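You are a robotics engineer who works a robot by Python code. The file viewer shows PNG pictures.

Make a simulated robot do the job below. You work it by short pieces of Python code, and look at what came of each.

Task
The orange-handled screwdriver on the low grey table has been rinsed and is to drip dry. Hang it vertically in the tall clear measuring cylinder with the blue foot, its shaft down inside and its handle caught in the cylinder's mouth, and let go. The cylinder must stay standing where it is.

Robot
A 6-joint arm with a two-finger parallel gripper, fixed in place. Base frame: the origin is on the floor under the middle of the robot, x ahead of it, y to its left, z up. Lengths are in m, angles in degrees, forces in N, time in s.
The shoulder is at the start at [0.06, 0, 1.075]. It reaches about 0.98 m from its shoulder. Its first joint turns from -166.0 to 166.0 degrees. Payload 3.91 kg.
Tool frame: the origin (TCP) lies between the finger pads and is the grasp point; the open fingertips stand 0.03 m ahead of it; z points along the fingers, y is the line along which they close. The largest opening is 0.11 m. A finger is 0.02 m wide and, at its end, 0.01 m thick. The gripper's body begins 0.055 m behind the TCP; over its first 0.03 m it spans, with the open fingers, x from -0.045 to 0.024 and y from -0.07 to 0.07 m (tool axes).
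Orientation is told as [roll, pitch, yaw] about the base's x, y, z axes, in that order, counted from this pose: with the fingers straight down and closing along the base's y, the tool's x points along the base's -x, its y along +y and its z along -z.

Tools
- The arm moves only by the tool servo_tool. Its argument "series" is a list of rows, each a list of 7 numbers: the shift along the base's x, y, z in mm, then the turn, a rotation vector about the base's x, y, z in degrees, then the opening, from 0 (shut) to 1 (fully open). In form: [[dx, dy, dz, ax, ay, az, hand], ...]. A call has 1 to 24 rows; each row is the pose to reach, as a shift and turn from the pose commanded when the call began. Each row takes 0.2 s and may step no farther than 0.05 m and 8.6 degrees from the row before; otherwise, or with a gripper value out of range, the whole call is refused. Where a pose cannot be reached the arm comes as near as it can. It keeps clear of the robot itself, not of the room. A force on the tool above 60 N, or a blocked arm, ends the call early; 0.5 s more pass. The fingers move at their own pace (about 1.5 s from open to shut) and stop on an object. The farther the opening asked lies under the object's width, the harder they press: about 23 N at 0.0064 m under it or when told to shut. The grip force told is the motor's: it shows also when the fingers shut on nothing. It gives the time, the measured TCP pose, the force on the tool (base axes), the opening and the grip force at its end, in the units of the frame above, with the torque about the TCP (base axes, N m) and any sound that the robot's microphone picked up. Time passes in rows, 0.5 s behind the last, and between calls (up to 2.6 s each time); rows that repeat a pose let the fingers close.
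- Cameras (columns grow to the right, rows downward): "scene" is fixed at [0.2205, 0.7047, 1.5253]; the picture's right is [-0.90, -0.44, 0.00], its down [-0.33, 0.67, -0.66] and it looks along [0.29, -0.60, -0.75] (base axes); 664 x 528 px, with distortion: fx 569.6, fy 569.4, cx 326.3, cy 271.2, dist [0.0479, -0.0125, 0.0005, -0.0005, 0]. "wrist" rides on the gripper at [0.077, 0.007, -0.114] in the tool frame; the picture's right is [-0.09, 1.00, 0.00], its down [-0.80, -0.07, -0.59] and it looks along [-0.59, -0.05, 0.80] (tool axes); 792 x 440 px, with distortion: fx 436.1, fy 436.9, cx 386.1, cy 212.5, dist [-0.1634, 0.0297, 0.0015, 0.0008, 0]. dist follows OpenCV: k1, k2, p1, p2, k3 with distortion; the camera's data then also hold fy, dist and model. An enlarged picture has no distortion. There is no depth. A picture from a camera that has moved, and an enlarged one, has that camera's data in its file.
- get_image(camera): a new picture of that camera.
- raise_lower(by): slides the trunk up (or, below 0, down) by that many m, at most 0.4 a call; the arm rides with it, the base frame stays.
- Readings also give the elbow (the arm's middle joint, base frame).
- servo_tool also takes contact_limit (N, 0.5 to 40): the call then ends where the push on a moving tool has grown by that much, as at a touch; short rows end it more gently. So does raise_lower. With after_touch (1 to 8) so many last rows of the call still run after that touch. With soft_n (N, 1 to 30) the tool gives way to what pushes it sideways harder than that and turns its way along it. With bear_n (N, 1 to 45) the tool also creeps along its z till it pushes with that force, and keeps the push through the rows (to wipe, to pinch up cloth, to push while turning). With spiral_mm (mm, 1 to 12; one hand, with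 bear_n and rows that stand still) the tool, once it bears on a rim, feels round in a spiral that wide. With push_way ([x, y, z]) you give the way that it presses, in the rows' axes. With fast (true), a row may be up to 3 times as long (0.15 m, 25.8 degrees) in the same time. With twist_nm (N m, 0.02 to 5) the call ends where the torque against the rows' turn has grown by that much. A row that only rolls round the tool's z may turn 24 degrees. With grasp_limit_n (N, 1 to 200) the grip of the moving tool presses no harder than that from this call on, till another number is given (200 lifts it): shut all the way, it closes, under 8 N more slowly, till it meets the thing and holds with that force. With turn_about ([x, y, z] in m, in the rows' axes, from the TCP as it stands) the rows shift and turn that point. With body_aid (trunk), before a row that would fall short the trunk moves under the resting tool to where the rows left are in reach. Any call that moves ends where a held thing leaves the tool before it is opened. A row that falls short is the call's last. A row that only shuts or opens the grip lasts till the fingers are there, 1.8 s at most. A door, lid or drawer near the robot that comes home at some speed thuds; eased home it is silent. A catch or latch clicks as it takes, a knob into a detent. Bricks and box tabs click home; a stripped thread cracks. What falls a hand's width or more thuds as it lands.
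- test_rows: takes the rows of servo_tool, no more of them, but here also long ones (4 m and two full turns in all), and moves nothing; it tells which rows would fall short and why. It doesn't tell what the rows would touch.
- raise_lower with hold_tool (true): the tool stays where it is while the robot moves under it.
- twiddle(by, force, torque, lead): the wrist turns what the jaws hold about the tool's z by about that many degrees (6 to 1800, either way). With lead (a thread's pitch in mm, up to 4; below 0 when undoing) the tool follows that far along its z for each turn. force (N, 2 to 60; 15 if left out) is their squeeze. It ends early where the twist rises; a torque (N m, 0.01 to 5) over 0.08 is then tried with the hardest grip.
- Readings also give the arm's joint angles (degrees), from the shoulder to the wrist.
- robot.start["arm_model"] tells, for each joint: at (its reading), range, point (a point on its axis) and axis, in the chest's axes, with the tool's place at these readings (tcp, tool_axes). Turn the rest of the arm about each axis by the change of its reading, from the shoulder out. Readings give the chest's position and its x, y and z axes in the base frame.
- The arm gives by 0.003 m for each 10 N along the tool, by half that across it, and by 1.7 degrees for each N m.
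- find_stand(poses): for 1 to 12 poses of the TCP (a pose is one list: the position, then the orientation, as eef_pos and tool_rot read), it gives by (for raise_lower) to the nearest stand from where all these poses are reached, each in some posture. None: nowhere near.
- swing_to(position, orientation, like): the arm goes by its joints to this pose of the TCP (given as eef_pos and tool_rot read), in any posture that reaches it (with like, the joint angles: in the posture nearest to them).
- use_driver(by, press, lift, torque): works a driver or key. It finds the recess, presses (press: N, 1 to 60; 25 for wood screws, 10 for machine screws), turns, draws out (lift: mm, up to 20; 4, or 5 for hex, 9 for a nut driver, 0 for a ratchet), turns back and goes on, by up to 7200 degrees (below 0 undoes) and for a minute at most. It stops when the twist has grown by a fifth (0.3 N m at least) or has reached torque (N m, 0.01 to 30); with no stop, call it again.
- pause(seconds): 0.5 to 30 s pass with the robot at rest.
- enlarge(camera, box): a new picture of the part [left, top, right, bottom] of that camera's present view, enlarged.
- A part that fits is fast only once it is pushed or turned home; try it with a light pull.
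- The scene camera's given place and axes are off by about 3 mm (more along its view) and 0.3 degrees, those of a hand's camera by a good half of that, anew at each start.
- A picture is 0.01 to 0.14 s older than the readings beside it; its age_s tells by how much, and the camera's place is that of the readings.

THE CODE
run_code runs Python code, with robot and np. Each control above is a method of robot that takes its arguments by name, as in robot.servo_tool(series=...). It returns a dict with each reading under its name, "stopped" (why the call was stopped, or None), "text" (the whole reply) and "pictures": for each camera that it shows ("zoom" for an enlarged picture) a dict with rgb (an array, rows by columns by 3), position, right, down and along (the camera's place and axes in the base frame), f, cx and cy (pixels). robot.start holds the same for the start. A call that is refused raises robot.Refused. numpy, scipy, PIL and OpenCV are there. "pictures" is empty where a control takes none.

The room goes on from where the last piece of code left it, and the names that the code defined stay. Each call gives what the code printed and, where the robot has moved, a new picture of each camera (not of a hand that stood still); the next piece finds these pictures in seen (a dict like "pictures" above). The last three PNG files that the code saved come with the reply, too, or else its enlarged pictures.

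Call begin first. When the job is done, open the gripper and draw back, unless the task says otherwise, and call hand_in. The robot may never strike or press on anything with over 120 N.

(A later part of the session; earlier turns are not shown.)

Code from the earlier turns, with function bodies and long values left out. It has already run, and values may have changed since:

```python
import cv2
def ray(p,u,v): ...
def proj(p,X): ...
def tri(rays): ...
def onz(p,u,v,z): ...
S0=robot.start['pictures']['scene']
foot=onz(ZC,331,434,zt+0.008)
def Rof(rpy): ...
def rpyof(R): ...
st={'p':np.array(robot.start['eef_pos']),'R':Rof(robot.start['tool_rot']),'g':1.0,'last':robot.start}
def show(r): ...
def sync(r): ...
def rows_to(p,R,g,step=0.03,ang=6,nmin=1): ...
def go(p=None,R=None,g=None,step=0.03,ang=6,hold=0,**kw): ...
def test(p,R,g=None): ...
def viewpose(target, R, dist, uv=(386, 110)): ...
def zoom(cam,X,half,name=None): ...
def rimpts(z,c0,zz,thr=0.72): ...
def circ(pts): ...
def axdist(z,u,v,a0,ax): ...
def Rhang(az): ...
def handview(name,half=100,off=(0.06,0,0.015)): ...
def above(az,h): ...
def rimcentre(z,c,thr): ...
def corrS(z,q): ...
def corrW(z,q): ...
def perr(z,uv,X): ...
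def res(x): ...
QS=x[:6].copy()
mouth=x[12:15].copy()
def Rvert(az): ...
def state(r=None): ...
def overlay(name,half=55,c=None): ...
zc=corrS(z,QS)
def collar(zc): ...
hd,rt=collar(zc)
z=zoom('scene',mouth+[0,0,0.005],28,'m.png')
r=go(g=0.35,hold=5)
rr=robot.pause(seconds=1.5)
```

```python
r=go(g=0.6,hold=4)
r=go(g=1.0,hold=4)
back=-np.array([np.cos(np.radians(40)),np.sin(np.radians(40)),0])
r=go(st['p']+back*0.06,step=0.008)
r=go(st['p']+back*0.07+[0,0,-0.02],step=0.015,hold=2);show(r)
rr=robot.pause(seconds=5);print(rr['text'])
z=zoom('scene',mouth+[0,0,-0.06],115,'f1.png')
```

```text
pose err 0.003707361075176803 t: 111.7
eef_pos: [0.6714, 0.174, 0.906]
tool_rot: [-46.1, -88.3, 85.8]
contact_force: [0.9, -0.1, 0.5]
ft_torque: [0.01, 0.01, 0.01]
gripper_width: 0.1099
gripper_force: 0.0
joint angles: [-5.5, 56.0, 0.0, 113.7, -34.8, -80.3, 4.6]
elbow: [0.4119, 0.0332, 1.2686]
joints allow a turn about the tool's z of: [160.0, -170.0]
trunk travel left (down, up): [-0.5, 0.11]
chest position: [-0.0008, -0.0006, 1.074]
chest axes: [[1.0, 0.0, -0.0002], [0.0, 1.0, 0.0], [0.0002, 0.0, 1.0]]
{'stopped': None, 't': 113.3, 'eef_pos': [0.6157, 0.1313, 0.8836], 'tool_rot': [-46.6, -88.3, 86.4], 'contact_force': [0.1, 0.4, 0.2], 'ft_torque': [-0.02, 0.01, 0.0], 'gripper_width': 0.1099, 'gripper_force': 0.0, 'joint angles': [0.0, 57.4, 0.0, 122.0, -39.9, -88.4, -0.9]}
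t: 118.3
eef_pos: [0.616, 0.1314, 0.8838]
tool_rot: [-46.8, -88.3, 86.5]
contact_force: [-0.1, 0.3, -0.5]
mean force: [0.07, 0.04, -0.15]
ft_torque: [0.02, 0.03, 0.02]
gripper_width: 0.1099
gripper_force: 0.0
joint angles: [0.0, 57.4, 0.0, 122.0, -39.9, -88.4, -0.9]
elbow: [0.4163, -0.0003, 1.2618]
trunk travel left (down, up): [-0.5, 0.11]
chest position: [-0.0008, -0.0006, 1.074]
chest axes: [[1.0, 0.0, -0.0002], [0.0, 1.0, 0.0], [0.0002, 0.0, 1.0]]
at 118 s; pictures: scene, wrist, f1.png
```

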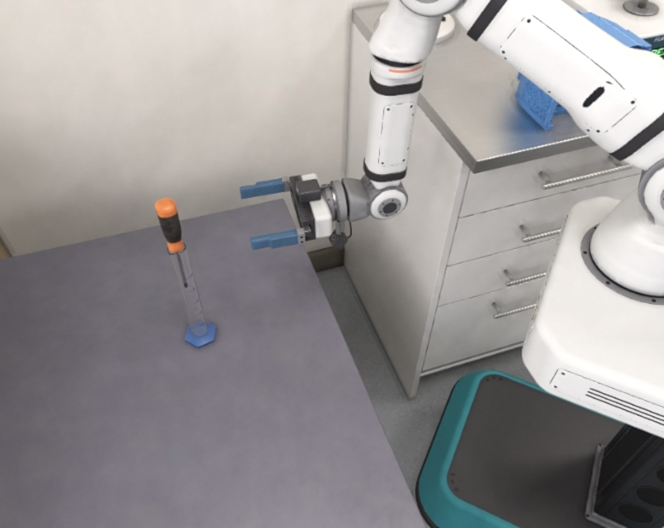

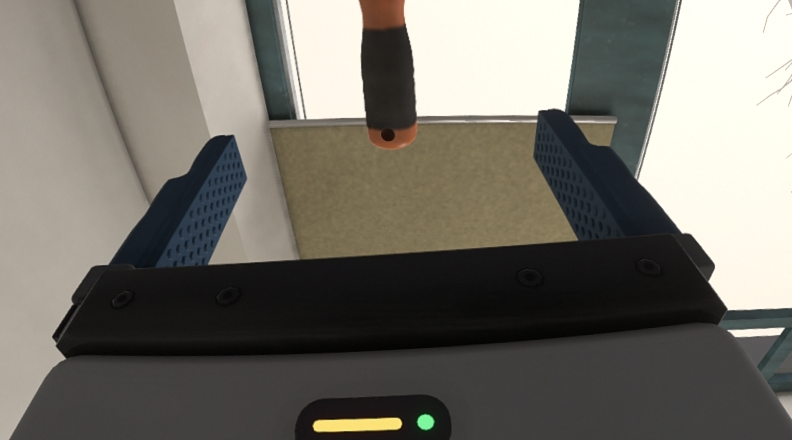

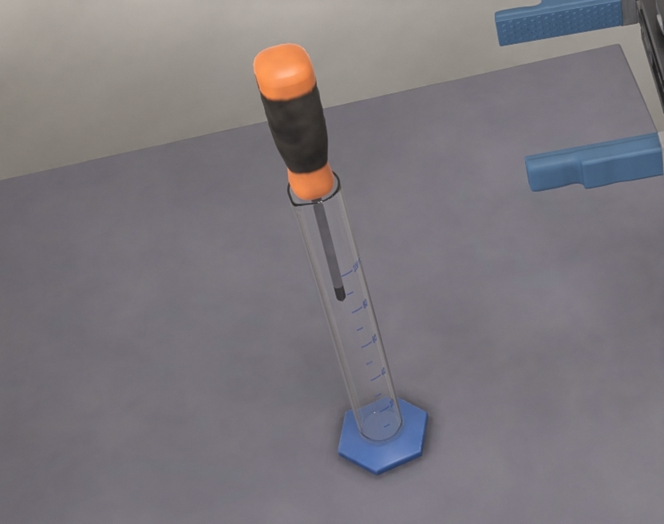

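```python
R=Rof([0,-60,40]);p=np.array([0.607,0.123,0.90]);test(p,R)
r=go(p,R,ang=4,hold=2);show(r)
zw=zoom('wrist',mouth+[0,0,0.0],330,'f2.png')
rr=robot.pause(seconds=8);print(rr['text'])
z2=zoom('scene',mouth+[0,0,-0.06],115,'f3.png')
print('change',np.abs(z2['rgb'][:,:470].astype(int)-z['rgb'][:,:470]).mean())
def orange_axis(zc):
    im=zc['rgb'].astype(int);m=(((im[...,0]-im[...,2])>45)&((im[...,0]-im[...,1])>30)).astype(np.uint8)
    n,l,s_,c=cv2.connectedComponentsWithStats(m);return [(s_[i,4],c[i].round(1)) for i in range(1,n) if s_[i,4]>80]
print(orange_axis(z),orange_axis(z2),orange_axis(zw))
print('foot px before/after',proj(S0,foot))
```

```text
every row is in reach
{'stopped': None, 't': 120.3, 'eef_pos': [0.6084, 0.1227, 0.9015], 'tool_rot': [-0.1, -59.6, 40.2], 'contact_force': [0.2, 0.0, -1.0], 'ft_torque': [-0.01, 0.02, 0.01], 'gripper_width': 0.1099, 'gripper_force': 0.1, 'joint angles': [-1.0, 40.3, 0.0, 125.9, -45.7, -49.4, 11.3]}
t: 128.3
eef_pos: [0.6087, 0.1228, 0.9011]
tool_rot: [-0.1, -59.6, 40.3]
contact_force: [-0.3, 0.0, -0.2]
mean force: [-0.01, -0.02, 0.01]
ft_torque: [0.0, 0.02, -0.03]
gripper_width: 0.1099
gripper_force: 0.1
joint angles: [-1.0, 40.4, 0.0, 125.9, -45.7, -49.5, 11.3]
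elbow: [0.3475, 0.0057, 1.3546]
trunk travel left (down, up): [-0.5, 0.11]
chest position: [-0.0008, -0.0006, 1.074]
chest axes: [[1.0, 0.0, -0.0002], [0.0, 1.0, 0.0], [0.0002, 0.0, 1.0]]
change 1.4667966000757946
[(np.int32(2928), array([283.7,  71.9])), (np.int32(1179), array([311.3, 182.7]))] [(np.int32(2929), array([283.6,  71.9])), (np.int32(1180), array([311.3, 182.7]))] [(np.int32(1393), array([397. , 145.3])), (np.int32(546), array([638.2, 160.8])), (np.int32(878), array([408.5, 270.6]))]
foot px before/after [199.9235 332.8513]
at 128 s; pictures: scene, wrist, f2.png, f3.png
```

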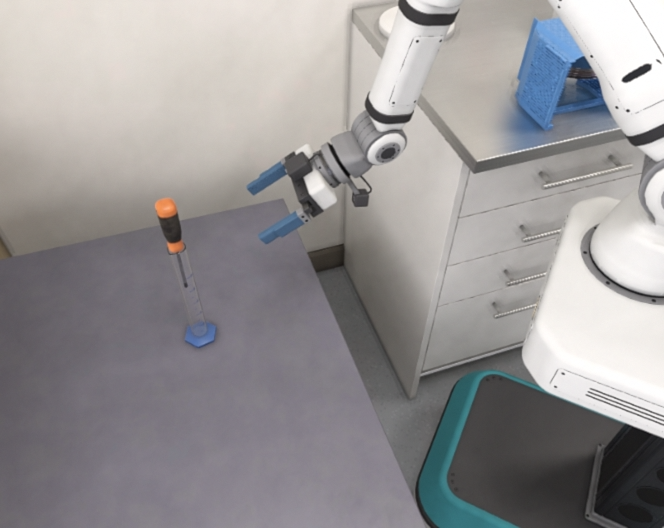

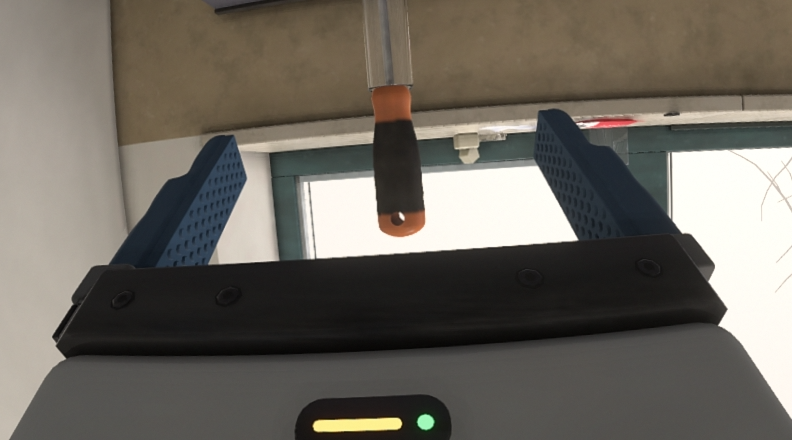

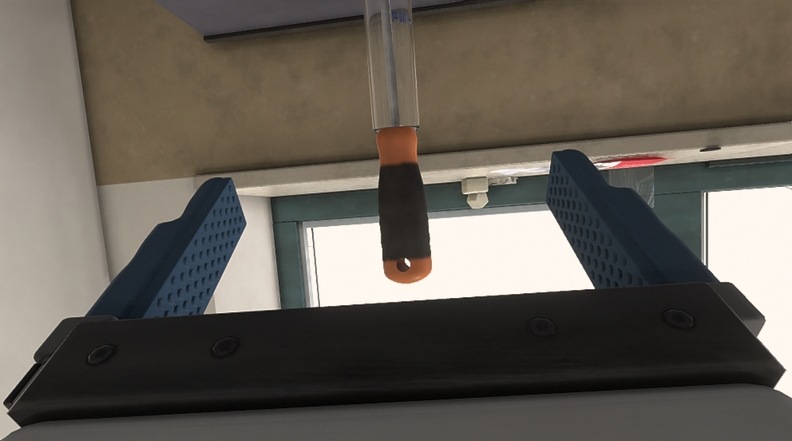

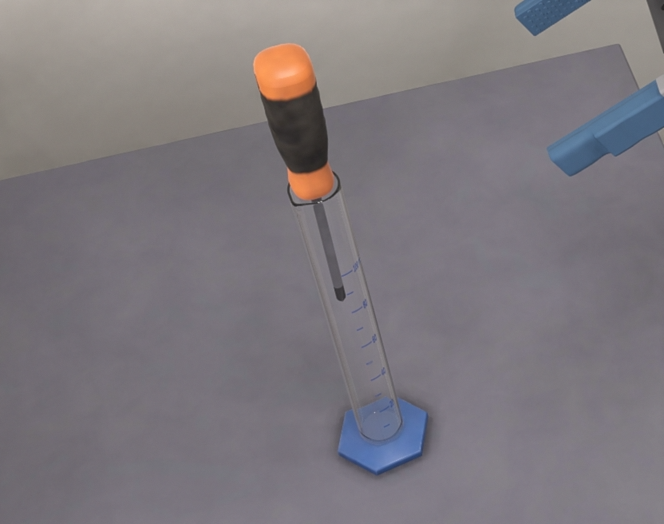

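Request:
hand_in()

```text
Handed in.
```

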